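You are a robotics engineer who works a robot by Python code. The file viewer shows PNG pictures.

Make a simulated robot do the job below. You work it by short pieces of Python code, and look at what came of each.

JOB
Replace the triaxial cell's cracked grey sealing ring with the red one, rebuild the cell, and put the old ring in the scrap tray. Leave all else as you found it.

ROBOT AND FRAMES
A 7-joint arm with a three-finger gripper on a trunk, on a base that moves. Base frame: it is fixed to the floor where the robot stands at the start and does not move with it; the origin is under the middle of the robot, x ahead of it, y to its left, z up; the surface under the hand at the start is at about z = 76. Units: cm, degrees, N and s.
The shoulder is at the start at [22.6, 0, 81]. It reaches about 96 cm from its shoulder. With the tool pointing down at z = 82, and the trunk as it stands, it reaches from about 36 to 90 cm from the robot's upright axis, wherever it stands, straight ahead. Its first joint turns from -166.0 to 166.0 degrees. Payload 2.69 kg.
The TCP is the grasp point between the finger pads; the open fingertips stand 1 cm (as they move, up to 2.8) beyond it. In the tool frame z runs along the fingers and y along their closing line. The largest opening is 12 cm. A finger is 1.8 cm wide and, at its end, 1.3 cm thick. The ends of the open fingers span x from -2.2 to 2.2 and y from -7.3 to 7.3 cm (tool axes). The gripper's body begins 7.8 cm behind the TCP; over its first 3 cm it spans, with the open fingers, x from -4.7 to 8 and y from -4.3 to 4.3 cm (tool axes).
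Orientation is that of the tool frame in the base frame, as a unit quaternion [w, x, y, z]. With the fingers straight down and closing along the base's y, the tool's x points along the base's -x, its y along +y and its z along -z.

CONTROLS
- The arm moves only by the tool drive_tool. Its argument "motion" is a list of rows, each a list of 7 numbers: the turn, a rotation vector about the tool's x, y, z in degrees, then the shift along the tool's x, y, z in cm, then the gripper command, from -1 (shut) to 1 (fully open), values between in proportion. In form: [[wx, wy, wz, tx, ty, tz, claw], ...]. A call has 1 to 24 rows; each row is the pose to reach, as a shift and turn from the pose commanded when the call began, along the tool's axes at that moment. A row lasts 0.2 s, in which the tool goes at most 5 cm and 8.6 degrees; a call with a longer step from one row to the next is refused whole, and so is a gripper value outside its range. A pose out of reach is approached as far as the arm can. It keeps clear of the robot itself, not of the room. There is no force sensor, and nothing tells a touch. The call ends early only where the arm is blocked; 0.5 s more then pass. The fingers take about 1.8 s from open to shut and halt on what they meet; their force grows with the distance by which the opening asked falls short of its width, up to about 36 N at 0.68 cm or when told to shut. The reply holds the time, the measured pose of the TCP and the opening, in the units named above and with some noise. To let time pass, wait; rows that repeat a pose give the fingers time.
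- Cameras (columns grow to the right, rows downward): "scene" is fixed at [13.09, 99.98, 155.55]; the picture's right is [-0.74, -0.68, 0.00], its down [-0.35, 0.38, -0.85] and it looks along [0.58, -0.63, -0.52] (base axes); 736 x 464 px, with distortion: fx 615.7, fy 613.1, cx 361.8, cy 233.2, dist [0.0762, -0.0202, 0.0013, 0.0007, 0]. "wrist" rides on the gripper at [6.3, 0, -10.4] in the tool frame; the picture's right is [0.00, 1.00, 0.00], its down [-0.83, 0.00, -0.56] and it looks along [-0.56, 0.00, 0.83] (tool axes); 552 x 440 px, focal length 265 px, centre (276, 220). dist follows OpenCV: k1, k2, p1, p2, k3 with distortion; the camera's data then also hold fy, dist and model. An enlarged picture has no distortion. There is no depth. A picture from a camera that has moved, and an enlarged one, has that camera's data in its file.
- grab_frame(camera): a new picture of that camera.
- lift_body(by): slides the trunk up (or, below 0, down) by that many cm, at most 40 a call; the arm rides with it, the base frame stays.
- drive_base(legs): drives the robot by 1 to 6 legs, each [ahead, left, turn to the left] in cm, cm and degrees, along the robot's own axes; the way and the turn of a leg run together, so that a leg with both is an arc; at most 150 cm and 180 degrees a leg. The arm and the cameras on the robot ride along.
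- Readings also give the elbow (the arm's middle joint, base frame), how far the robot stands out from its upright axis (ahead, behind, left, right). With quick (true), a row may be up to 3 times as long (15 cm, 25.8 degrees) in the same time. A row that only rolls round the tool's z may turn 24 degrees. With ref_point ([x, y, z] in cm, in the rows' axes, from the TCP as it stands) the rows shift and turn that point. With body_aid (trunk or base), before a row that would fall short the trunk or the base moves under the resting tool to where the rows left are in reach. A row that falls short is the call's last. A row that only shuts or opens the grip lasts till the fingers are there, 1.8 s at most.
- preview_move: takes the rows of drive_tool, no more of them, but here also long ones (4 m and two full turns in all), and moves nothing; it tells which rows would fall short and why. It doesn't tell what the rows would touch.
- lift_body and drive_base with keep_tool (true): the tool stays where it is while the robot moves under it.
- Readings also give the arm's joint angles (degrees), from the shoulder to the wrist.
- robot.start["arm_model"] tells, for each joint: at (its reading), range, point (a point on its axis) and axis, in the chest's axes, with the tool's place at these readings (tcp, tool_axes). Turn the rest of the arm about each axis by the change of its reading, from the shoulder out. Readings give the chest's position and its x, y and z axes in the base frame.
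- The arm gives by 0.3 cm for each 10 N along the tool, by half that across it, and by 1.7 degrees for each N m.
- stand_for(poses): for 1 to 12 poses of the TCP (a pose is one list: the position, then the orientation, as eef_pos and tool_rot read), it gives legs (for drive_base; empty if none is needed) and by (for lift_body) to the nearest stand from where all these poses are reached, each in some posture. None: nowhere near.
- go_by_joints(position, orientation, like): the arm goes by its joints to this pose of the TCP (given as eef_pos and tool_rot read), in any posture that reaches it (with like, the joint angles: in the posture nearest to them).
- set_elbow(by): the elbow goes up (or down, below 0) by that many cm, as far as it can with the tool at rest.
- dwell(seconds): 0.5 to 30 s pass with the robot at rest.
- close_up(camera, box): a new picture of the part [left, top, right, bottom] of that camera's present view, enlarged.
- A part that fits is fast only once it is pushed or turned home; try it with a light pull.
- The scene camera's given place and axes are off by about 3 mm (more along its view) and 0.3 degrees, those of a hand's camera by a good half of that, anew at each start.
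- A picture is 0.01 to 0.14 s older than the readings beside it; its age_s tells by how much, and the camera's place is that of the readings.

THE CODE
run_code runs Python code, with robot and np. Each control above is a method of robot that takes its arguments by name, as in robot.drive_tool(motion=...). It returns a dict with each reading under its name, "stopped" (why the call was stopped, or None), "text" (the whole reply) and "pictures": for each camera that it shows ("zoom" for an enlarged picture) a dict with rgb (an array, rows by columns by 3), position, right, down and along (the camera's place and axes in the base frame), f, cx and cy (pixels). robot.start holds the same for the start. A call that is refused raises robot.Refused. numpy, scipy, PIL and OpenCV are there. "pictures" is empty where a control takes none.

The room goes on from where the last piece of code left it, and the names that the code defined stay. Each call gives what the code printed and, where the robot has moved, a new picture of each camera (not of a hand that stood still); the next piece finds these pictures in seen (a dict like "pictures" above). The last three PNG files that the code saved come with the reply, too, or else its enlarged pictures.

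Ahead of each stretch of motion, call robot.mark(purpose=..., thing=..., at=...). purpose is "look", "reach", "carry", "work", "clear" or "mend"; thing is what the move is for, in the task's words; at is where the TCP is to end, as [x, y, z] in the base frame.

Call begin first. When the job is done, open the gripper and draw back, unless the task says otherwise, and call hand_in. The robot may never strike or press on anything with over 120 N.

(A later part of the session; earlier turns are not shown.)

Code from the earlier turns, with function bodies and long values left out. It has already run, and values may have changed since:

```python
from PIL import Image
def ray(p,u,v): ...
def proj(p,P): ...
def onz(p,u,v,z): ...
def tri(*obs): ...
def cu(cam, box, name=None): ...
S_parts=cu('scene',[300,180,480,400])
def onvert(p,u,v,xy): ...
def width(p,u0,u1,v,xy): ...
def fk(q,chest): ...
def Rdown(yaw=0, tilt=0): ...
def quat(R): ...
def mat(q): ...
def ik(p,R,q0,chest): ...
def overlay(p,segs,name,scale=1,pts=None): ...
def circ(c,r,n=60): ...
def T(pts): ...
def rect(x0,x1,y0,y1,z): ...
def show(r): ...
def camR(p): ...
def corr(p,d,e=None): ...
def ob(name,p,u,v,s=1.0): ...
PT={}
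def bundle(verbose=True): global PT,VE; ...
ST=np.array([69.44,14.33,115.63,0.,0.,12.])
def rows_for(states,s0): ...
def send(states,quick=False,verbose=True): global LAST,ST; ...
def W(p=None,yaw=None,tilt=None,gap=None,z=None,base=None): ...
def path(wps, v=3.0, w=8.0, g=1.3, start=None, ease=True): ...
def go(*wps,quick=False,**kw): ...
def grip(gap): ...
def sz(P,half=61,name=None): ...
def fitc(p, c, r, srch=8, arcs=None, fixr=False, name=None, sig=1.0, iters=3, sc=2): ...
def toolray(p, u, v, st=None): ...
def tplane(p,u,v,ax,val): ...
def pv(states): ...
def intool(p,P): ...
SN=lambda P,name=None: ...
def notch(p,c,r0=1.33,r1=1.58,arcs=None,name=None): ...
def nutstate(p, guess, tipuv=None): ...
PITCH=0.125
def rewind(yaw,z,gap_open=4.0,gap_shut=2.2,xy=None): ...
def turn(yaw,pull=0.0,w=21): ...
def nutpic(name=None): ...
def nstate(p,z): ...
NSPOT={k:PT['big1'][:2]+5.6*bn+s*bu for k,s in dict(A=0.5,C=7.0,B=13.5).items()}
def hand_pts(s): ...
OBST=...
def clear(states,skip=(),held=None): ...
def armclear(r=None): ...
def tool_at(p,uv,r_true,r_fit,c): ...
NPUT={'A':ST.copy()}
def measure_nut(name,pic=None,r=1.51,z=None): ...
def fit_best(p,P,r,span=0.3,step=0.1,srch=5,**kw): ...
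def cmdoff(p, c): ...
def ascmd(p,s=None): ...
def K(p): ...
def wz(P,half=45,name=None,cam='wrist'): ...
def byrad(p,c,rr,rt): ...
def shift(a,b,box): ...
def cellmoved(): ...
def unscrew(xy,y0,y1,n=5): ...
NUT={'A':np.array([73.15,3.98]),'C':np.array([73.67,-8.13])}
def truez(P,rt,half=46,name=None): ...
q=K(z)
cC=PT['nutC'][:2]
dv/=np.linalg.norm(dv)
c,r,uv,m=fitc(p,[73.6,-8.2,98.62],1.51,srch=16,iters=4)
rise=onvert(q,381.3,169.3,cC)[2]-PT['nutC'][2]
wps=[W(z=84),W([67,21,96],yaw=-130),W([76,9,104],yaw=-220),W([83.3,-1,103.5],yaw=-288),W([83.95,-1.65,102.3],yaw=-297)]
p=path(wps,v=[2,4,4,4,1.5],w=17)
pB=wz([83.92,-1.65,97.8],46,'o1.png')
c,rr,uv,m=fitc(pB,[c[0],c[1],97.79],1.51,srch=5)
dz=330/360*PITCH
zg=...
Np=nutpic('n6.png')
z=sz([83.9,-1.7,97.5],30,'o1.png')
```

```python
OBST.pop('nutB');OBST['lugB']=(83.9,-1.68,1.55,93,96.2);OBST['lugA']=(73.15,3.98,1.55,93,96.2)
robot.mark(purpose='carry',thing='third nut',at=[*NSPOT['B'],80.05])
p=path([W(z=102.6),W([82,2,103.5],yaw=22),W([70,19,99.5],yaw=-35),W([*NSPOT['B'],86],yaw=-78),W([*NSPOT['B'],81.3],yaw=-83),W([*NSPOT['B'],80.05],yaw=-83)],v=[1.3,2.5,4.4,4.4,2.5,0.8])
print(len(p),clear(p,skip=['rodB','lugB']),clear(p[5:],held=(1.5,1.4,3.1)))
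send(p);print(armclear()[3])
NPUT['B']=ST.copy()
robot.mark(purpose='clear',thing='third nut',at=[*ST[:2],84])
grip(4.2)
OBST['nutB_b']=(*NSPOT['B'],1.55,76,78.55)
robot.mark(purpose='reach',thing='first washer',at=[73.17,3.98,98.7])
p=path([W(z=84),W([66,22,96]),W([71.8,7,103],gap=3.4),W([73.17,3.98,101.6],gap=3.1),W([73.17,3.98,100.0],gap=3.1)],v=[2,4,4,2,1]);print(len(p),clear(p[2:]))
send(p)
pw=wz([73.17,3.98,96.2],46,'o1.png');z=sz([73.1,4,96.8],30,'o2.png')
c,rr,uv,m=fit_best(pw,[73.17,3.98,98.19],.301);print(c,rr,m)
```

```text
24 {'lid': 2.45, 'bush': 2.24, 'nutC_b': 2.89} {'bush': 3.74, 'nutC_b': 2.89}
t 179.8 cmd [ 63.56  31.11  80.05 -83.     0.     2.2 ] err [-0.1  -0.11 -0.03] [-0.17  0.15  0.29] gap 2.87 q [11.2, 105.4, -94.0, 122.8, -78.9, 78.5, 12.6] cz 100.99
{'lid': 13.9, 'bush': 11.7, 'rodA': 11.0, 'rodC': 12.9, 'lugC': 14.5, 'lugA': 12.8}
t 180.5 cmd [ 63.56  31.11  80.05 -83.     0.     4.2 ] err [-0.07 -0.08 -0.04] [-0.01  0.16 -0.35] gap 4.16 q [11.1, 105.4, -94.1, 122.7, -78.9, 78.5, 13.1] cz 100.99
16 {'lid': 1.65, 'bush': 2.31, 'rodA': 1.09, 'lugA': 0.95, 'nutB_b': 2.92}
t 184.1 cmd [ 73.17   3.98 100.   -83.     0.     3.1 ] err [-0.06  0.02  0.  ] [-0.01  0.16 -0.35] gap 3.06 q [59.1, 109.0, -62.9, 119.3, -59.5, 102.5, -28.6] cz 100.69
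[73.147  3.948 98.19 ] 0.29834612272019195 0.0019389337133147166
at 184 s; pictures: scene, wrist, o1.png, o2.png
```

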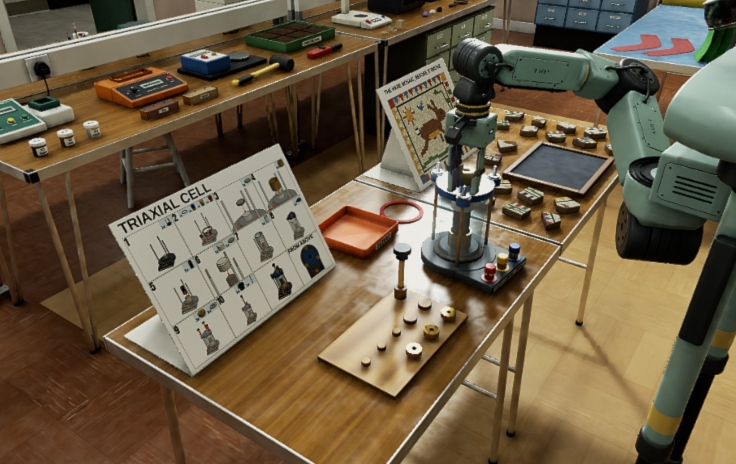

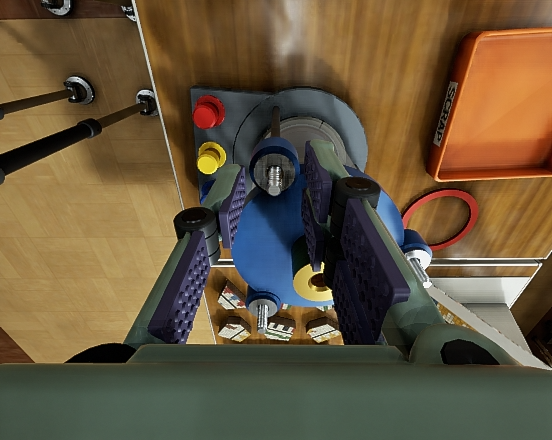

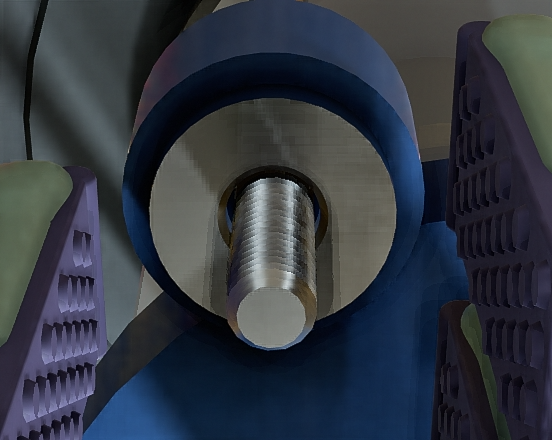

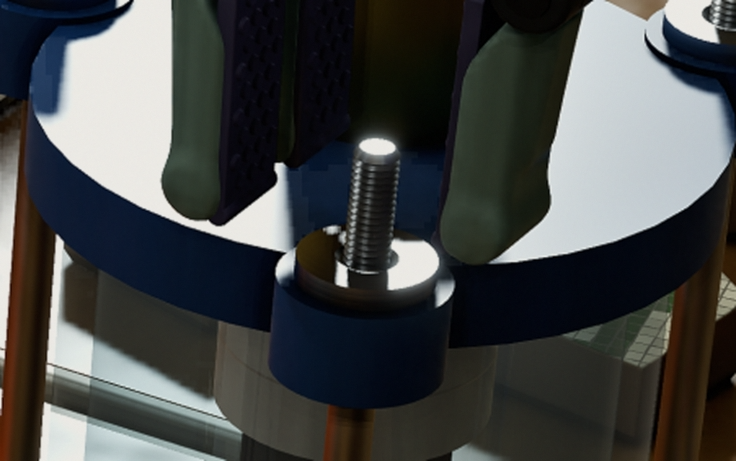

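```python
def local(ps,Pcmd,uv):
    # shift the scene camera so that a known point (commanded frame) falls on pixel uv
    q=dict(K(ps));o,d=ray(q,*uv);foot=o+d*((np.array(Pcmd)-o)@d);q['position']=q['position']+(np.array(Pcmd)-foot);q['fixed']=True;return q
rod=c.copy()
cw,rw,uvw,m=fitc(pw,[rod[0],rod[1],96.19],1.2,srch=6,arcs=[(-50,230)]);print('washer',cw,rw,m,byrad(pw,cw,rw,1.2))
cl,rl,uvl,m=fitc(pw,[rod[0],rod[1],95.79],1.52,srch=5,arcs=[(0,190)]);print('lug',cl,rl,m)
q=local(z,rod,(377,146.5))
def TP(pts,s=None):
    s=ST if s is None else s;return np.atleast_2d(pts)@Rdown(s[3],s[4]).T+s[:3]
g=3.06/2
segs=[circ([rod[0],rod[1],96.19],1.2),(circ([rod[0],rod[1],95.79],1.52),(255,0,0)),(TP([[2.2,g,2.8],[.4,g,2.8],[.4,g,1]]),(0,255,255)),(TP([[-2.2,g,2.8],[-.4,g,2.8],[-.4,g,1]]),(0,255,255)),(TP([[2.2,g,1],[2.2,g,2.8],[2.2,g+1.3,2.8]]),(0,255,255)),(TP([[.9,-g,1],[.9,-g,2.8],[.9,-g-1.3,2.8],[-.9,-g-1.3,2.8]]),(0,255,255))]
q['rgb']=np.clip((z['rgb']/255)**0.6*255,0,255).astype(np.uint8)
overlay(q,segs,'o1.png',2);q2=dict(pw);q2['rgb']=np.clip((pw['rgb']/255)**0.7*255,0,255).astype(np.uint8);overlay(q2,segs,'o2.png',2)
```

```text
washer [73.139  3.991 96.19 ] 1.1981361590685247 0.002282158232531417 [73.14   3.981 96.168]
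lug [73.14   3.989 95.79 ] 1.4967163098654912 0.00231125902629703
at 184 s; pictures: o1.png, o2.png
```

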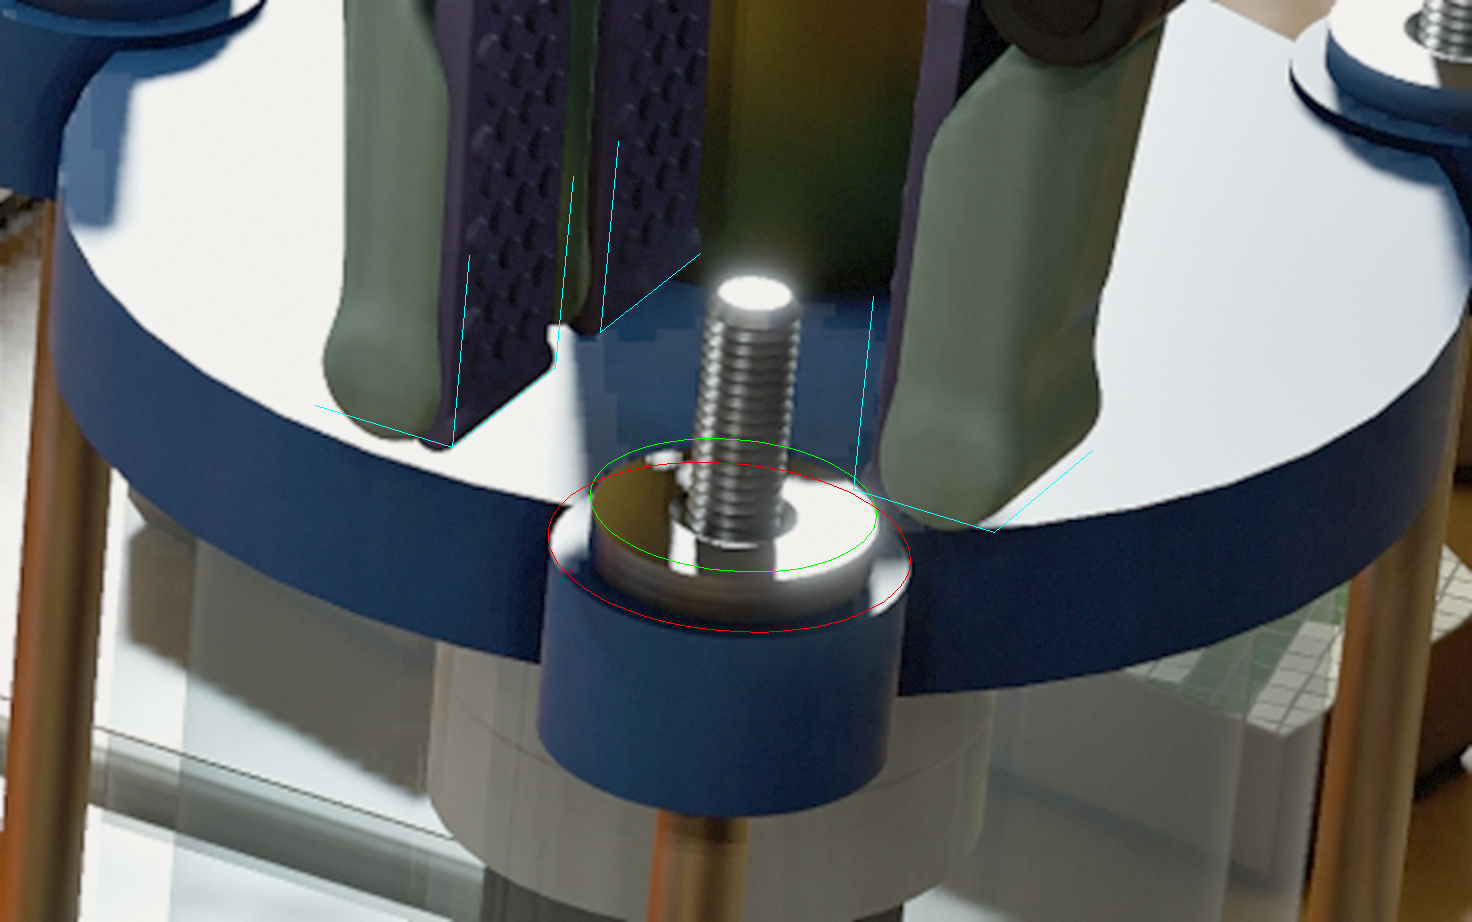

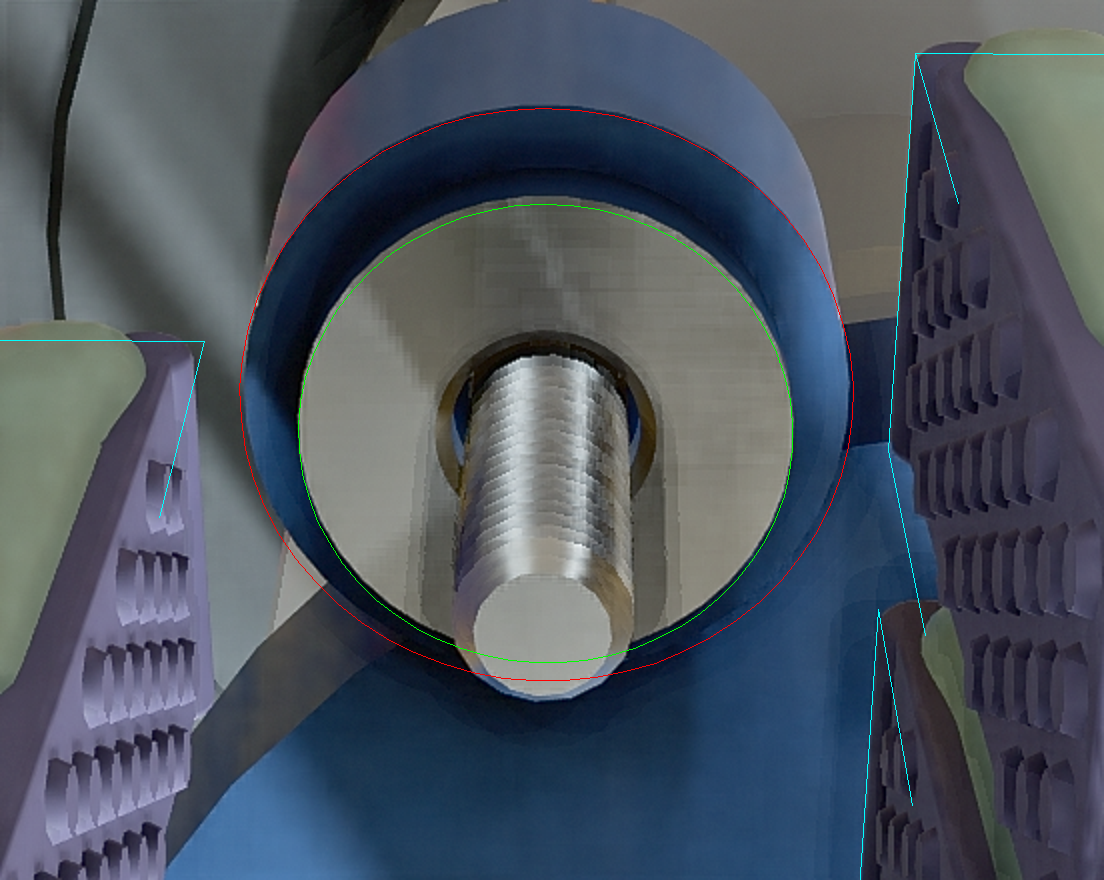

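```python
go(W([73.14,3.98,98.62]),v=0.8);grip(1.9)
pw2=wz([73.17,3.98,96.2],46,'o1.png');z=sz([73.1,4,96.8],30,'o2.png')
```

```text
t 185.2 cmd [ 73.14   3.98  98.62 -83.     0.     3.1 ] err [-0.14 -0.04  0.12] [-0.01  0.16 -0.35] gap 3.06 q [59.4, 108.0, -64.2, 120.9, -60.7, 101.4, -28.2] cz 100.69
t 186.3 cmd [ 73.14   3.98  98.62 -83.     0.     1.9 ] err [-0.12 -0.03  0.13] [-0.01  0.16 -0.35] gap 2.3 q [59.4, 108.0, -64.2, 120.9, -60.8, 101.4, -28.2] cz 100.69
at 186 s; pictures: scene, wrist, o1.png, o2.png
```

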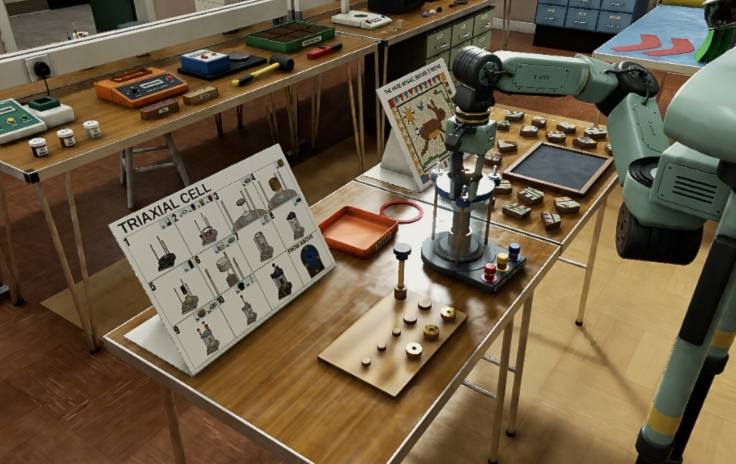

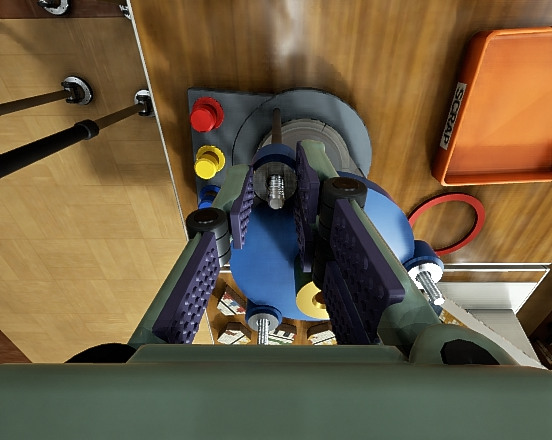

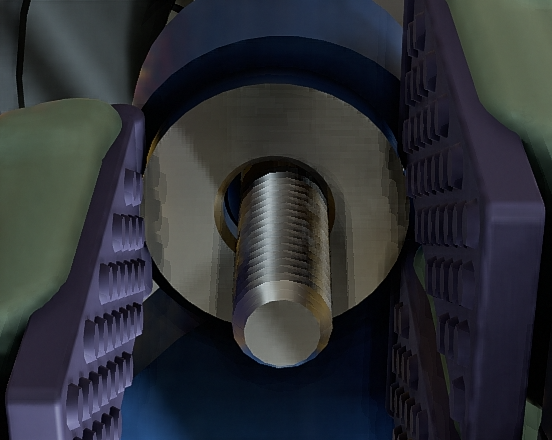

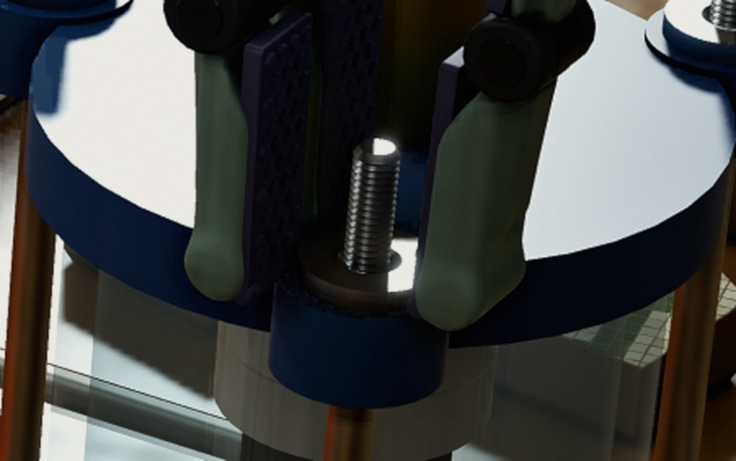

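```python
PEG={'A':np.array([69.56,28.83]),'C':np.array([68.96,33.78]),'B':np.array([68.35,38.77])}
def washer_to_peg(k,dxy=(0,0),via=None):
    xy=ST[:2]+dxy
    robot.mark(purpose='carry',thing='washer',at=[*PEG[k],80.85])
    wps=[W([*xy,99.2]),W([*xy,102.0]),W([*(xy+0.15*(PEG[k]-xy)),102.8]),W([*(xy+0.62*(PEG[k]-xy)),99]),W([*PEG[k],85]),W([*PEG[k],81.8]),W([*PEG[k],80.87])]
    p=path(wps,v=[.7,1.3,3,4.4,4.4,2.5,.8]);print(len(p),clear(p,skip=['rod'+k,'lug'+k]),clear(p[6:],held=(1.2,2.4,2.9)))
    send(p)
washer_to_peg('A',(0.05,0))
pw=wz([*PEG['A'],78.3],60,'o1.png');z=sz([*PEG['A'],78.5],30,'o2.png')
```

```text
16 {'piston': 3.49, 'lid': 0.59, 'bush': 2.35, 'nutC_b': 2.68, 'nutB_b': 2.39} {'piston': 3.49, 'nutC_b': 2.68, 'nutB_b': 2.39}
t 189.9 cmd [ 69.56  28.83  80.87 -83.     0.     1.9 ] err [-0.27  0.03  0.05] [-0.01  0.16 -0.35] gap 2.3 q [17.0, 103.0, -92.4, 117.9, -79.5, 82.0, 3.1] cz 100.82
at 190 s; pictures: scene, wrist, o1.png, o2.png
```

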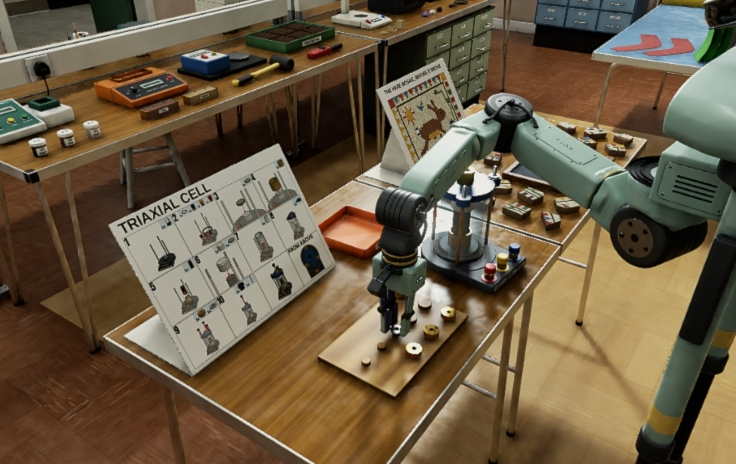

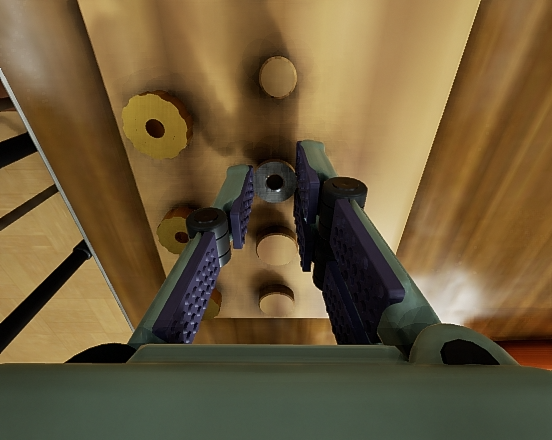

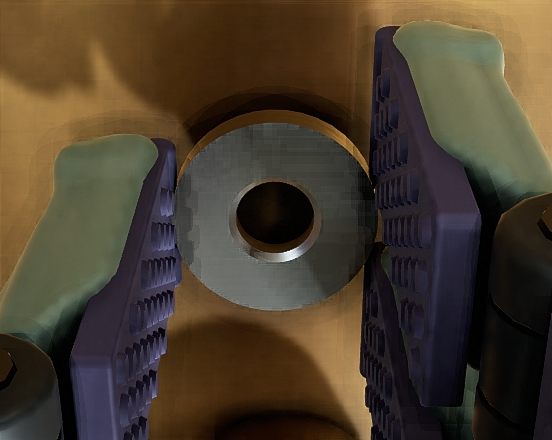

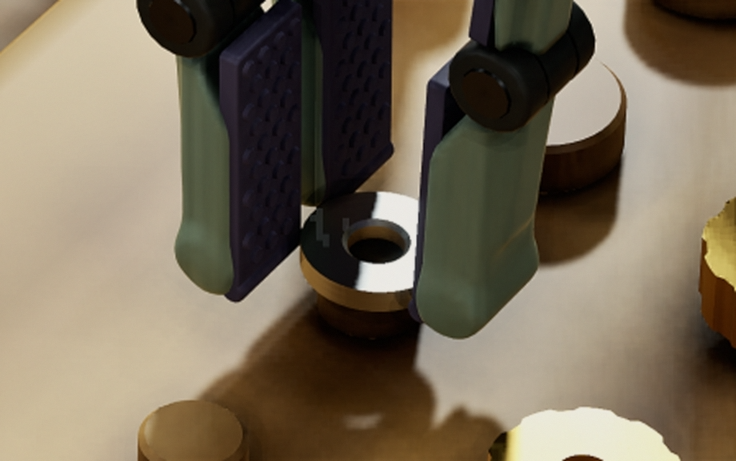

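```python
WPUT={'A':ST.copy()}
def leave_peg_to_rod(k,xy,gap=3.1,thing='washer'):
    a=ST[:2].copy()
    robot.mark(purpose='reach',thing=thing,at=[*xy,98.6])
    p=path([W(z=84),W([*(a+0.35*(xy-a)),99]),W([*(a+0.88*(xy-a)),103]),W([*xy,101.8]),W([*xy,100.0])],v=[2,4.4,4.4,2,1]);print(len(p),clear(p[2:]))
    send(p)
def fetch_washer(k):
    xy=NUT[k]
    leave_peg_to_rod(k,xy)
    pw=wz([*xy,96.2],46,'o1.png');c,rr,uv,m=fit_best(pw,[*xy,98.19],.301)
    cw,rw,uvw,m2=fitc(pw,[c[0],c[1],96.14],1.2,srch=8,arcs=[(-50,230)]);print('rod',c,rr,m,'washer',cw,rw,m2)
    assert abs(rw-1.2)<.03 and np.linalg.norm(cw[:2]-xy)<.3
    go(W([cw[0]+.02,cw[1],98.62]),v=0.8);r=grip(1.9)
    assert 2.15<r['finger_gap']<2.45
    pw2=wz([*xy,96.2],46,'o2.png')
robot.mark(purpose='clear',thing='first washer',at=[*ST[:2],84]);grip(3.1)
fetch_washer('C')
washer_to_peg('C');WPUT['C']=ST.copy()
z=sz([*PEG['C'],78.5],45,'o3.png')
```

```text
t 190.7 cmd [ 69.56  28.83  80.87 -83.     0.     3.1 ] err [-0.27  0.02  0.04] [-0.01  0.16 -0.35] gap 3.12 q [17.0, 103.0, -92.4, 117.9, -79.5, 82.0, 3.0] cz 100.82
18 {'piston': 2.69, 'lid': 1.65, 'bush': 1.06, 'rodA': 0.75, 'rodC': 1.07, 'lugC': 0.95, 'lugA': 2.66}
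t 194.7 cmd [ 73.67  -8.13 100.   -83.     0.     3.1 ] err [-0.15  0.05  0.08] [-0.01  0.16 -0.35] gap 3.12 q [77.1, 108.9, -64.0, 117.6, -60.5, 102.6, -48.6] cz 100.77
rod [73.742 -8.139 98.19 ] 0.2995146532528763 0.0021279360562211913 washer [73.73  -8.115 96.14 ] 1.2066931768026294 0.002362021815693227
t 195.7 cmd [ 73.75  -8.11  98.62 -83.     0.     3.1 ] err [-0.13  0.05  0.11] [-0.01  0.16 -0.35] gap 3.12 q [77.1, 108.1, -65.3, 118.7, -61.8, 101.6, -48.2] cz 100.77
t 196.8 cmd [ 73.75  -8.11  98.62 -83.     0.     1.9 ] err [-0.13  0.05  0.1 ] [-0.01  0.16 -0.35] gap 2.28 q [77.1, 108.1, -65.3, 118.8, -61.8, 101.6, -48.2] cz 100.77
21 {'lid': 0.57, 'bush': 1.37, 'rodA': 0.91, 'lugA': 2.88, 'nutB_b': 1.96} {'lid': 3.69, 'bush': 1.42, 'rodA': 0.91, 'lugA': 2.75, 'nutB_b': 1.96}
t 201.3 cmd [ 68.96  33.78  80.87 -83.     0.     1.9 ] err [-0.06  0.09  0.07] [-0.01  0.16 -0.35] gap 2.28 q [8.8, 101.0, -92.1, 111.6, -80.4, 84.1, 5.3] cz 100.78
at 201 s; pictures: scene, wrist, o1.png, o2.png, o3.png
```

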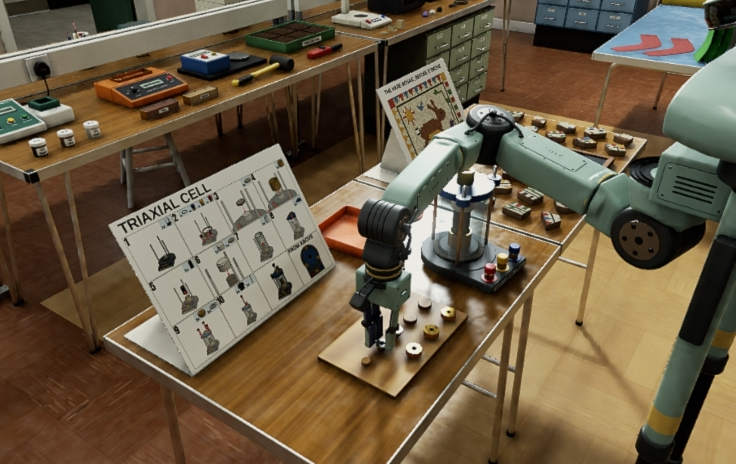

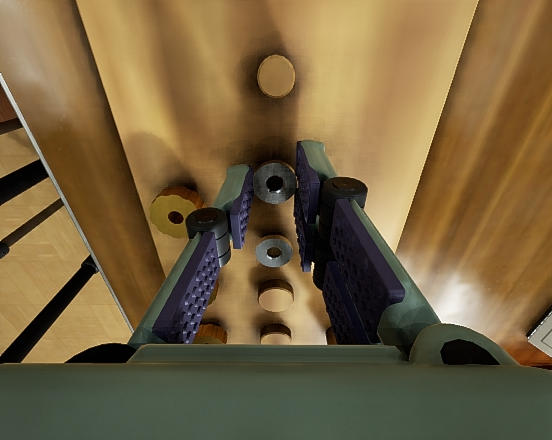

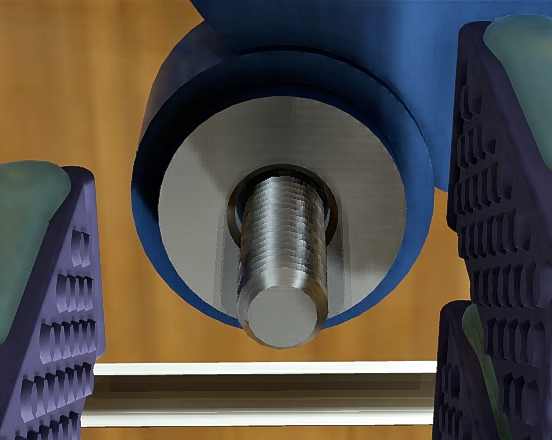

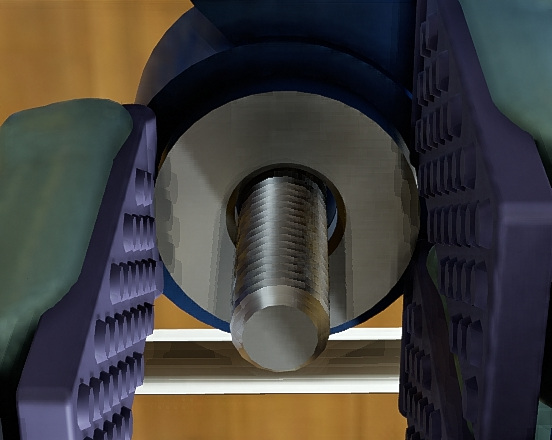

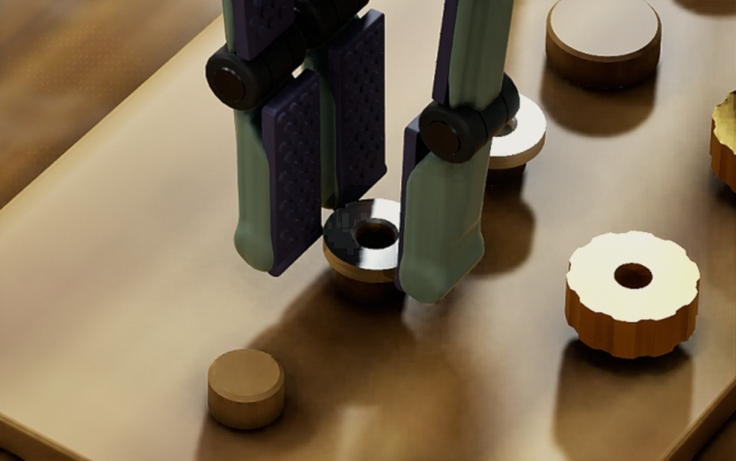

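```python
def leave_peg_to_rod(k,xy,gap=3.1,thing='washer'):
    a=ST[:2].copy()
    robot.mark(purpose='reach',thing=thing,at=[*xy,98.6])
    p=path([W(z=84),W([*(a+0.33*(xy-a)),100]),W([*(a+0.66*(xy-a)),104]),W([*(a+0.94*(xy-a)),103.5]),W([*xy,101.8]),W([*xy,100.0])],v=[2,4.4,4.4,3.5,2,1]);print(len(p),clear(p[2:]))
    send(p)
def washer_to_peg(k,dxy=(0,0),via=None):
    xy=ST[:2]+dxy
    robot.mark(purpose='carry',thing='washer',at=[*PEG[k],80.85])
    wps=[W([*xy,99.2]),W([*xy,102.0]),W([*(xy+0.12*(PEG[k]-xy)),103.7]),W([*(xy+0.4*(PEG[k]-xy)),103.5]),W([*(xy+0.72*(PEG[k]-xy)),97]),W([*PEG[k],85]),W([*PEG[k],81.8]),W([*PEG[k],80.87])]
    p=path(wps,v=[.7,1.3,3,4.4,4.4,4.4,2.5,.8]);print(len(p),clear(p,skip=['rod'+k,'lug'+k]),clear(p[6:],held=(1.2,2.4,2.9)))
    send(p)
robot.mark(purpose='clear',thing='second washer',at=[*ST[:2],84]);grip(3.1)
fetch_washer('B')
washer_to_peg('B');WPUT['B']=ST.copy()
z=sz([*PEG['C'],78.5],45,'o3.png')
```

```text
t 201.9 cmd [ 68.96  33.78  80.87 -83.     0.     3.1 ] err [-0.06  0.1   0.07] [-0.01  0.16 -0.35] gap 3.13 q [8.8, 101.0, -92.1, 111.6, -80.4, 84.1, 5.3] cz 100.78
19 {'lid': 1.65, 'bush': 2.3, 'rodB': 1.09, 'lugB': 0.95, 'nutB_b': 3.94}
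t 206.0 cmd [ 83.96  -1.67 100.   -83.     0.     3.1 ] err [-0.03  0.05  0.02] [-0.01  0.16 -0.35] gap 3.13 q [55.3, 107.1, -70.0, 100.0, -68.9, 105.8, -46.1] cz 100.78
rod [83.942 -1.654 98.19 ] 0.299670665450509 0.002227608648743884 washer [83.934 -1.632 96.14 ] 1.2078441254337007 0.0021956256831816567
t 207.1 cmd [ 83.95  -1.63  98.62 -83.     0.     3.1 ] err [-0.02  0.07  0.2 ] [-0.01  0.16 -0.35] gap 3.13 q [55.5, 106.2, -70.9, 101.3, -69.7, 104.8, -45.7] cz 100.78
t 208.2 cmd [ 83.95  -1.63  98.62 -83.     0.     1.9 ] err [-0.02  0.07  0.2 ] [-0.01  0.16 -0.35] gap 2.25 q [55.5, 106.2, -70.9, 101.3, -69.7, 104.8, -45.6] cz 100.78
20 {'lid': 0.59, 'bush': 2.77} {}
t 212.6 cmd [ 68.35  38.77  80.87 -83.     0.     1.9 ] err [0.01 0.01 0.06] [-0.01  0.16 -0.35] gap 2.25 q [0.7, 101.3, -93.3, 104.4, -79.7, 84.1, 6.0] cz 100.6
at 213 s; pictures: scene, wrist, o1.png, o2.png, o3.png
```

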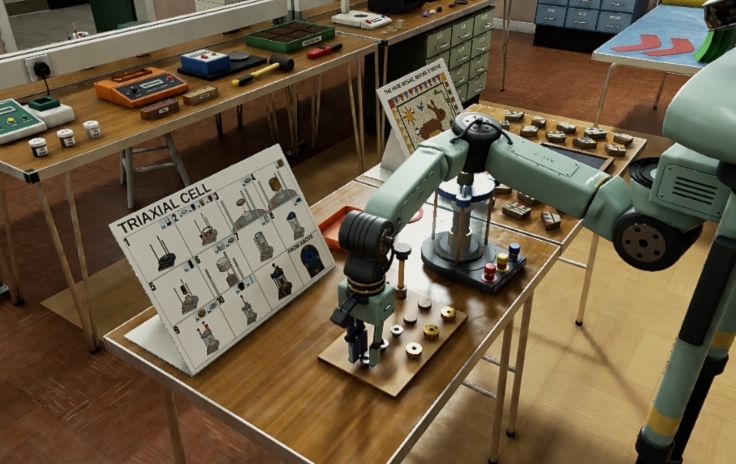

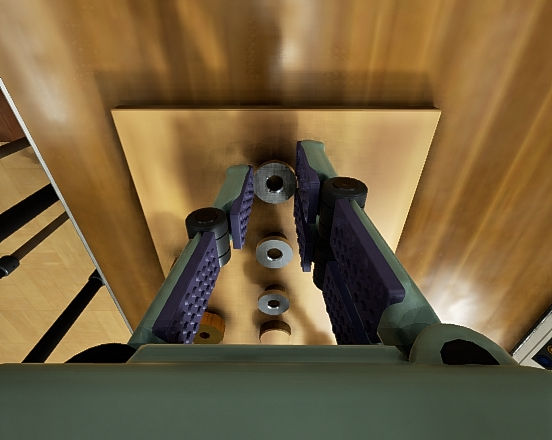

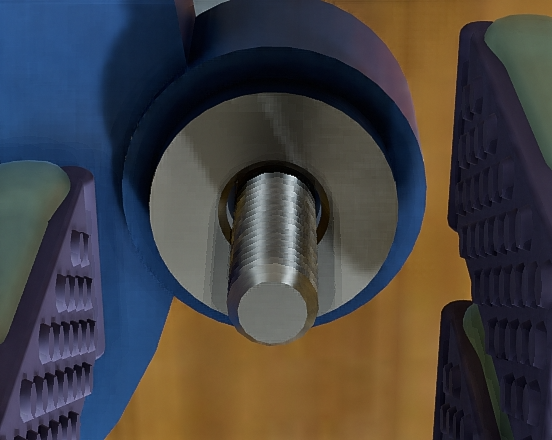

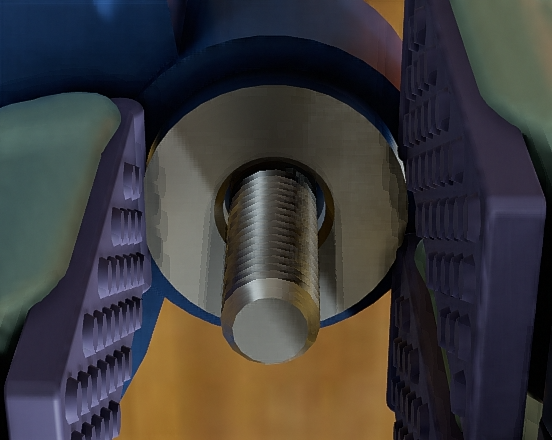

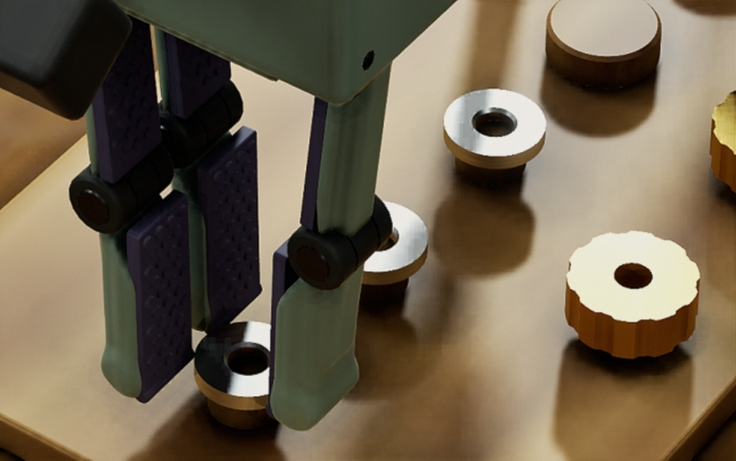

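```python
robot.mark(purpose='clear',thing='third washer',at=[*ST[:2],84]);grip(3.1)
CC=np.array([76.93,-1.94])
robot.mark(purpose='reach',thing='lid of the cell',at=[*CC,98.8])
p=path([W(z=84),W([70,26,99],yaw=-50,gap=4),W([74,10,104.5],yaw=-15,gap=5),W([76.7,-1,104],yaw=2,gap=5),W([*CC,102.6],yaw=2,gap=5)],v=[2,4.4,4.4,3.5,1.5]);print(len(p),clear(p[2:]))
send(p)
pb=wz([*CC,98.57],55,'o1.png');c,rr,uv,m=fit_best(pb,[*CC,98.57],1.805,span=.2);print('bush',c,rr,m,byrad(pb,c,rr,1.805))
RODS={}
for k in 'ACB':
    pr=wz([*NUT[k],97.2],46,'o2.png' if k=='A' else None);c2,r2,uv,m=fit_best(pr,[*NUT[k],98.19],.3);RODS[k]=c2;print(k,c2,r2,m)
print(np.mean(list(RODS.values()),0))
q=K(S_parts);print('board corner top/bottom',onz(q,379,453,76.97));
z=sz([59.7,40.9,76.5],20,'o3.png');ZB=z
```

```text
t 213.2 cmd [ 68.35  38.77  80.87 -83.     0.     3.1 ] err [0.01 0.02 0.06] [-0.01  0.16 -0.35] gap 3.12 q [0.7, 101.3, -93.3, 104.4, -79.7, 84.1, 6.0] cz 100.59
19 {'bush': 1.34, 'rodA': 2.67, 'rodC': 3.44, 'lugA': 3.72}
t 217.3 cmd [ 76.93  -1.94 102.6    2.     0.     5.  ] err [-0.07  0.12  0.11] [-0.12  0.11  0.06] gap 4.95 q [62.7, 108.1, -62.4, 110.8, -62.0, 107.6, -125.1] cz 101.04
bush [77.    -2.056 98.57 ] 1.8053422091983362 0.002625232345567996 [76.999 -2.056 98.573]
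A [73.257  3.888 98.19 ] 0.29915034201762003 0.001935622115374902
C [73.743 -8.283 98.19 ] 0.2984051199726411 0.0019943375157358
B [84.061 -1.776 98.19 ] 0.3006054833960959 0.0031839524998587
[77.02  -2.057 98.19 ]
board corner top/bottom [59.455 41.007 76.97 ]
at 217 s; pictures: scene, wrist, o1.png, o2.png, o3.png
```

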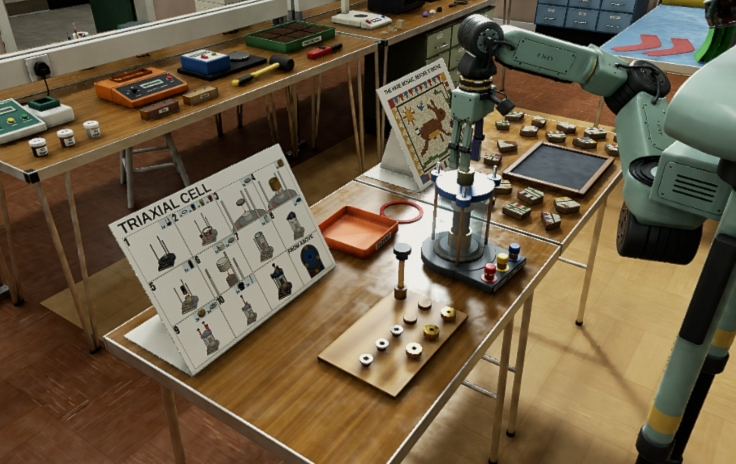

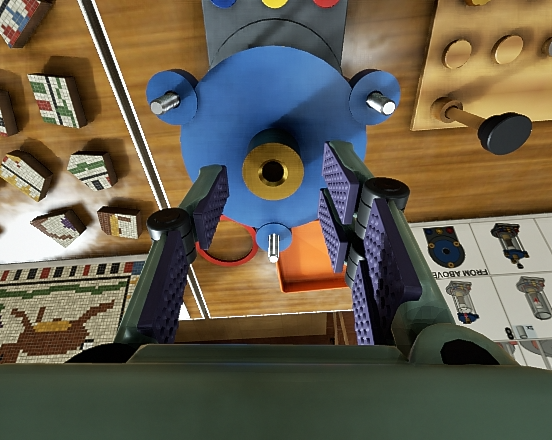

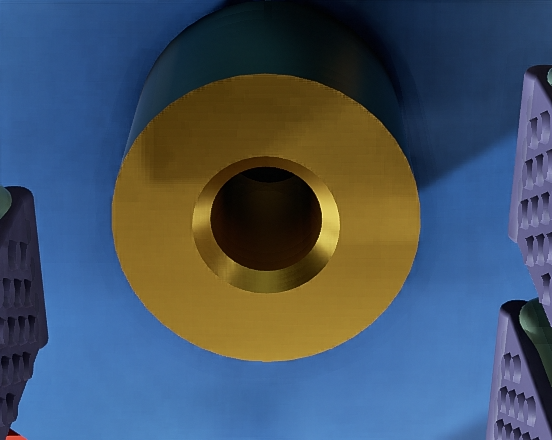

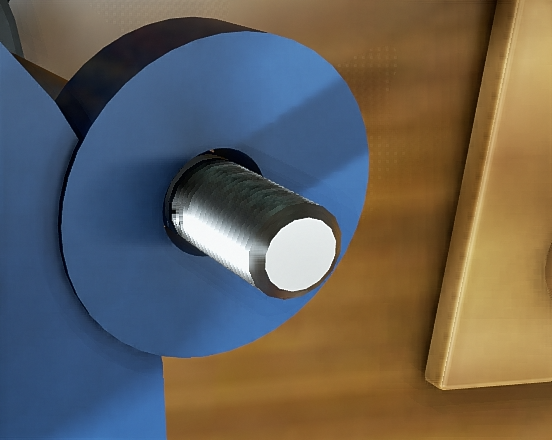

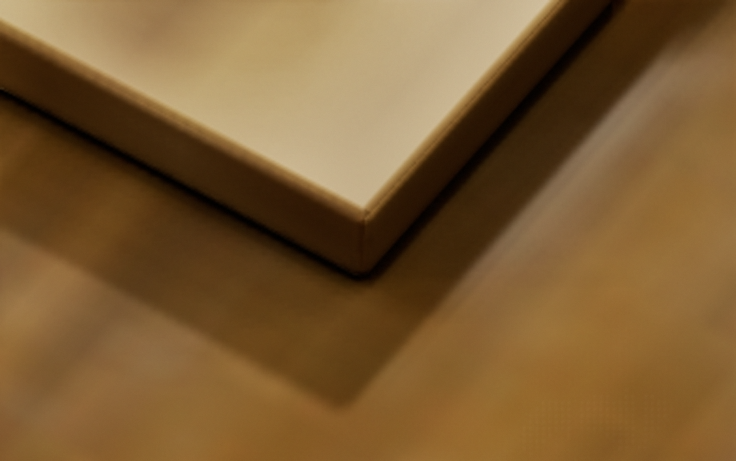

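```python
q=K(ZB);a=onz(q,365,213,76.97);print('board thickness',a[2]-onvert(q,362,278,a[:2])[2])
go(W([77.0,-2.06,98.8],gap=4.6),v=1.4);grip(2.7)
LID_GET=ST.copy()
LA0=wz([*NUT['A'],97.2],46);LC0=wz([*NUT['C'],97.2],46)
robot.mark(purpose='carry',thing='lid of the cell',at=[68,52,81])
go(W(z=99.6),W(z=103.3),W(z=105.0),v=[.6,1.1,1.1])
z=sz([77,-2,97],70,'o1.png');LS1=z
LA1=wz([*NUT['A'],101],60,'o2.png');LC1=wz([*NUT['C'],101],60,'o3.png')
```

```text
board thickness 0.9845856164141225
t 218.6 cmd [77.   -2.06 98.8   2.    0.    4.6 ] err [-0.05  0.   -0.04] [-0.11 -0.   -0.05] gap 4.58 q [64.4, 107.1, -66.8, 114.5, -64.3, 102.9, -125.4] cz 100.99
t 219.8 cmd [77.   -2.06 98.8   2.    0.    2.7 ] err [-0.06  0.01 -0.02] [-0.12  0.11 -0.17] gap 3.48 q [64.4, 107.1, -66.7, 114.5, -64.2, 102.9, -125.3] cz 100.99
t 221.7 cmd [ 77.    -2.06 105.     2.     0.     2.7 ] err [-0.04  0.13  0.01] [-0.11 -0.    0.06] gap 3.48 q [62.9, 111.3, -61.5, 107.8, -59.6, 108.3, -126.7] cz 100.92
at 222 s; pictures: scene, wrist, o1.png, o2.png, o3.png
```

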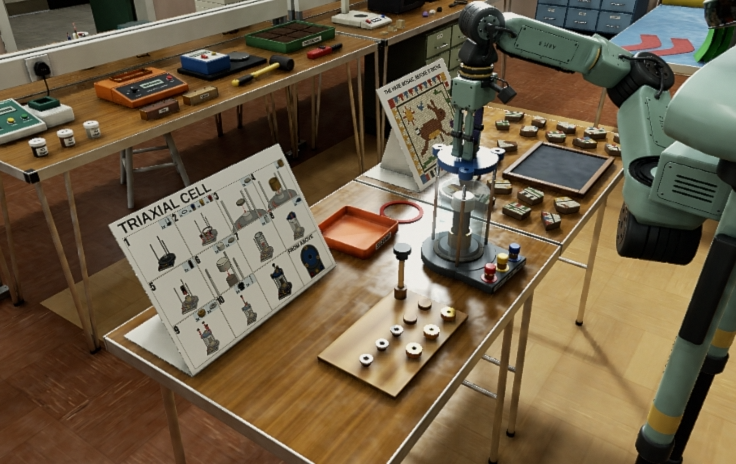

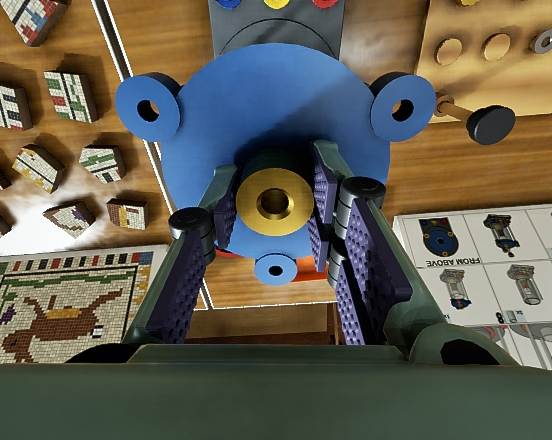

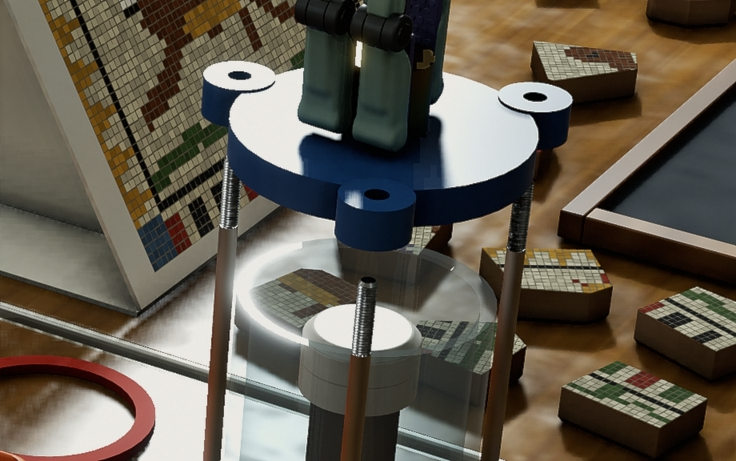

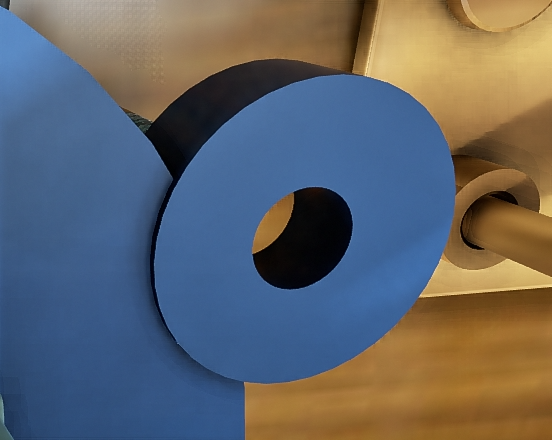

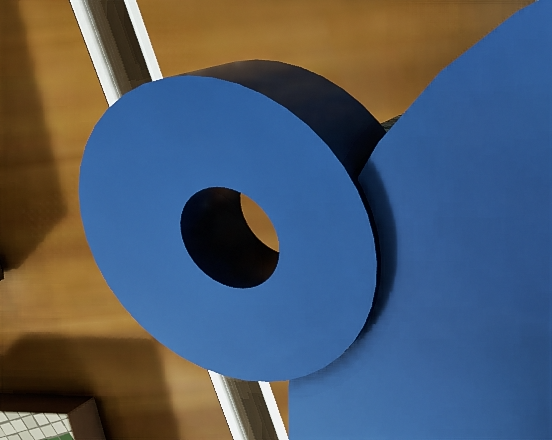

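```python
LB1=wz([*NUT['B'],101.9],46)
def lugs(pics,zt):
    out={}
    for k,p in pics.items():
        g=p['guess'] if 'guess' in p else [*RODS[k][:2],zt]
        c,r,uv,m=fit_best(p,g,.48,span=.2,srch=6);out[k]=c;print(k,c,round(r,3),round(m,4),uv)
    return out
LUG0=lugs({'A':LA1,'C':LC1,'B':LB1},95.74+6.2)
q=local(LS1,[73.17,3.98,98.19],(368,281))
cc=[76.95,-1.97]
print('cap top',onvert(q,363,326,cc));dv=np.array([13.09,99.98])-cc;dv/=np.linalg.norm(dv)
print('cyl rim near',onvert(q,364,358,cc+5*dv),'far',onvert(q,365,237,cc-5*dv),'w',width(q,234,497,297,cc),'cap w',width(q,301,422,345,cc))
print('lug bottom',onvert(q,373,250,np.array([73.17,3.98])+1.5*dv),'lid bottom',onvert(q,430,225,np.array(cc)+6.2*np.array([-.83,.56])))
print('cap bottom',onvert(q,357,416,cc+2.3*dv),'cap line',onvert(q,357,386,cc+2.3*dv))
ch=np.array([27.52,-.05,100.9])
for tgt in ([68,52,81],[85,36,89],[68.35,38.77,80.87]):
    qq,e=ik(np.array(tgt,float),Rdown(2),np.array([0.7,101.3,-93.3,104.4,-79.7,84.1,-78.]),ch);print(qq.round(0),armclear({'chest position':ch,'joint angles':qq}))
```

```text
A [ 73.164   3.901 101.94 ] 0.5 0.0001 [301.73  238.788]
C [ 73.674  -8.271 101.94 ] 0.499 0.0001 [229.699 238.251]
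B [ 83.982  -1.744 101.94 ] 0.5 0.0002 [267.737 221.821]
cap top [76.924 -1.987 92.509]
cyl rim near [74.13   2.164 93.672] far [79.824 -6.069 94.204] w 10.997561247381139 cap w 5.104828175232357
lug bottom [ 72.314   5.214 100.292] lid bottom [ 72.063   1.657 100.164]
cap bottom [75.597 -0.103 89.457] cap line [75.703 -0.037 90.882]
[-21.  99. -95.  78. -80.  87. -84.] (array([ 68.   ,  51.994, 104.54 ]), array([ 71.407,  27.794, 105.981]), array([ 69.573,  15.887, 106.066]), {'rodA': 14.3, 'lugA': 14.7})
[   2.  104.  -90.   77.  -76.   93. -107.] (array([ 84.996,  35.994, 112.54 ]), array([ 78.783,  12.358, 111.101]), array([ 72.555,   2.155, 109.601]), {'lid': 14.1, 'bush': 11.7, 'rodA': 11.4, 'lugA': 13.4})
[  1. 101. -93. 104. -80.  84. -79.] (array([ 68.351,  38.765, 104.41 ]), array([ 73.756,  15.028, 106.993]), array([ 72.926,   3.025, 107.607]), {'lid': 12.1, 'bush': 10.1, 'rodA': 9.3, 'rodB': 14.8, 'rodC': 14.3, 'lugA': 11.3})
at 222 s; pictures: 281_zoom.png
```

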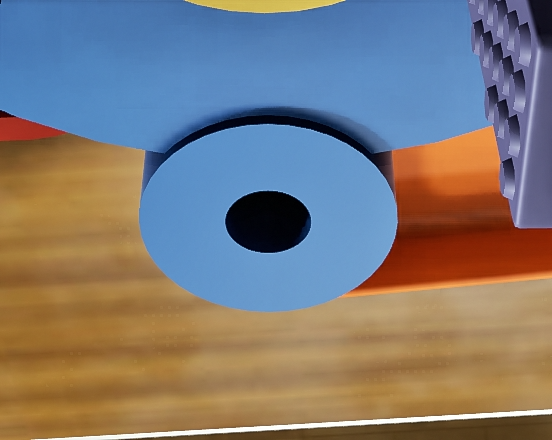

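```python
def armclear(r=None):
    r=r or LAST;ch=np.array(r['chest position']);_,_,pts=fk(np.array(r['joint angles']),ch);a,b=pts[5],pts[4];e=pts[3]
    P=np.vstack([np.linspace(a,b,20),np.linspace(b,e,8),np.linspace(e,pts[1],25)]);out={}
    for n,(x,y,rr,z0,z1) in OBST.items():
        dr=np.maximum(np.hypot(P[:,0]-x,P[:,1]-y)-rr,0);dz=np.maximum(P[:,2]-z1,0);out[n]=round(float(np.hypot(dr,dz).min()),1)
    return a,b,e,{k:v for k,v in out.items() if v<15}
for k in ['lid','bush','lugA','lugB','lugC']: OBST.pop(k)
OBST['cyl']=(76.95,-1.97,5.5,78,94.1)
LSPOT=np.array([68.5,51.3])
p=path([W([76.3,3,105.6]),W([73,22,103]),W([69.5,43,94]),W([*LSPOT,86]),W([*LSPOT,82.3])],v=[3,4.2,4.2,3.5,2]);print(len(p),clear(p,held=(8.5,0.2,6.2)))
send(p);print(armclear()[3])
z=sz([*LSPOT,78],70,'o1.png');LS2=z
z=sz([77,-2,90],70,'o2.png');CS1=z
```

```text
19 {'rodA': 0.28, 'rodB': 1.1, 'rodC': 0.8}
t 226.7 cmd [68.5 51.3 82.3  2.   0.   2.7] err [-0.11  0.04  0.09] [-0.12  0.11  0.06] gap 3.48 q [-19.8, 101.3, -96.4, 78.8, -77.6, 86.1, -84.5] cz 101.05
{'rodA': 14.4}
at 227 s; pictures: scene, wrist, o1.png, o2.png
```

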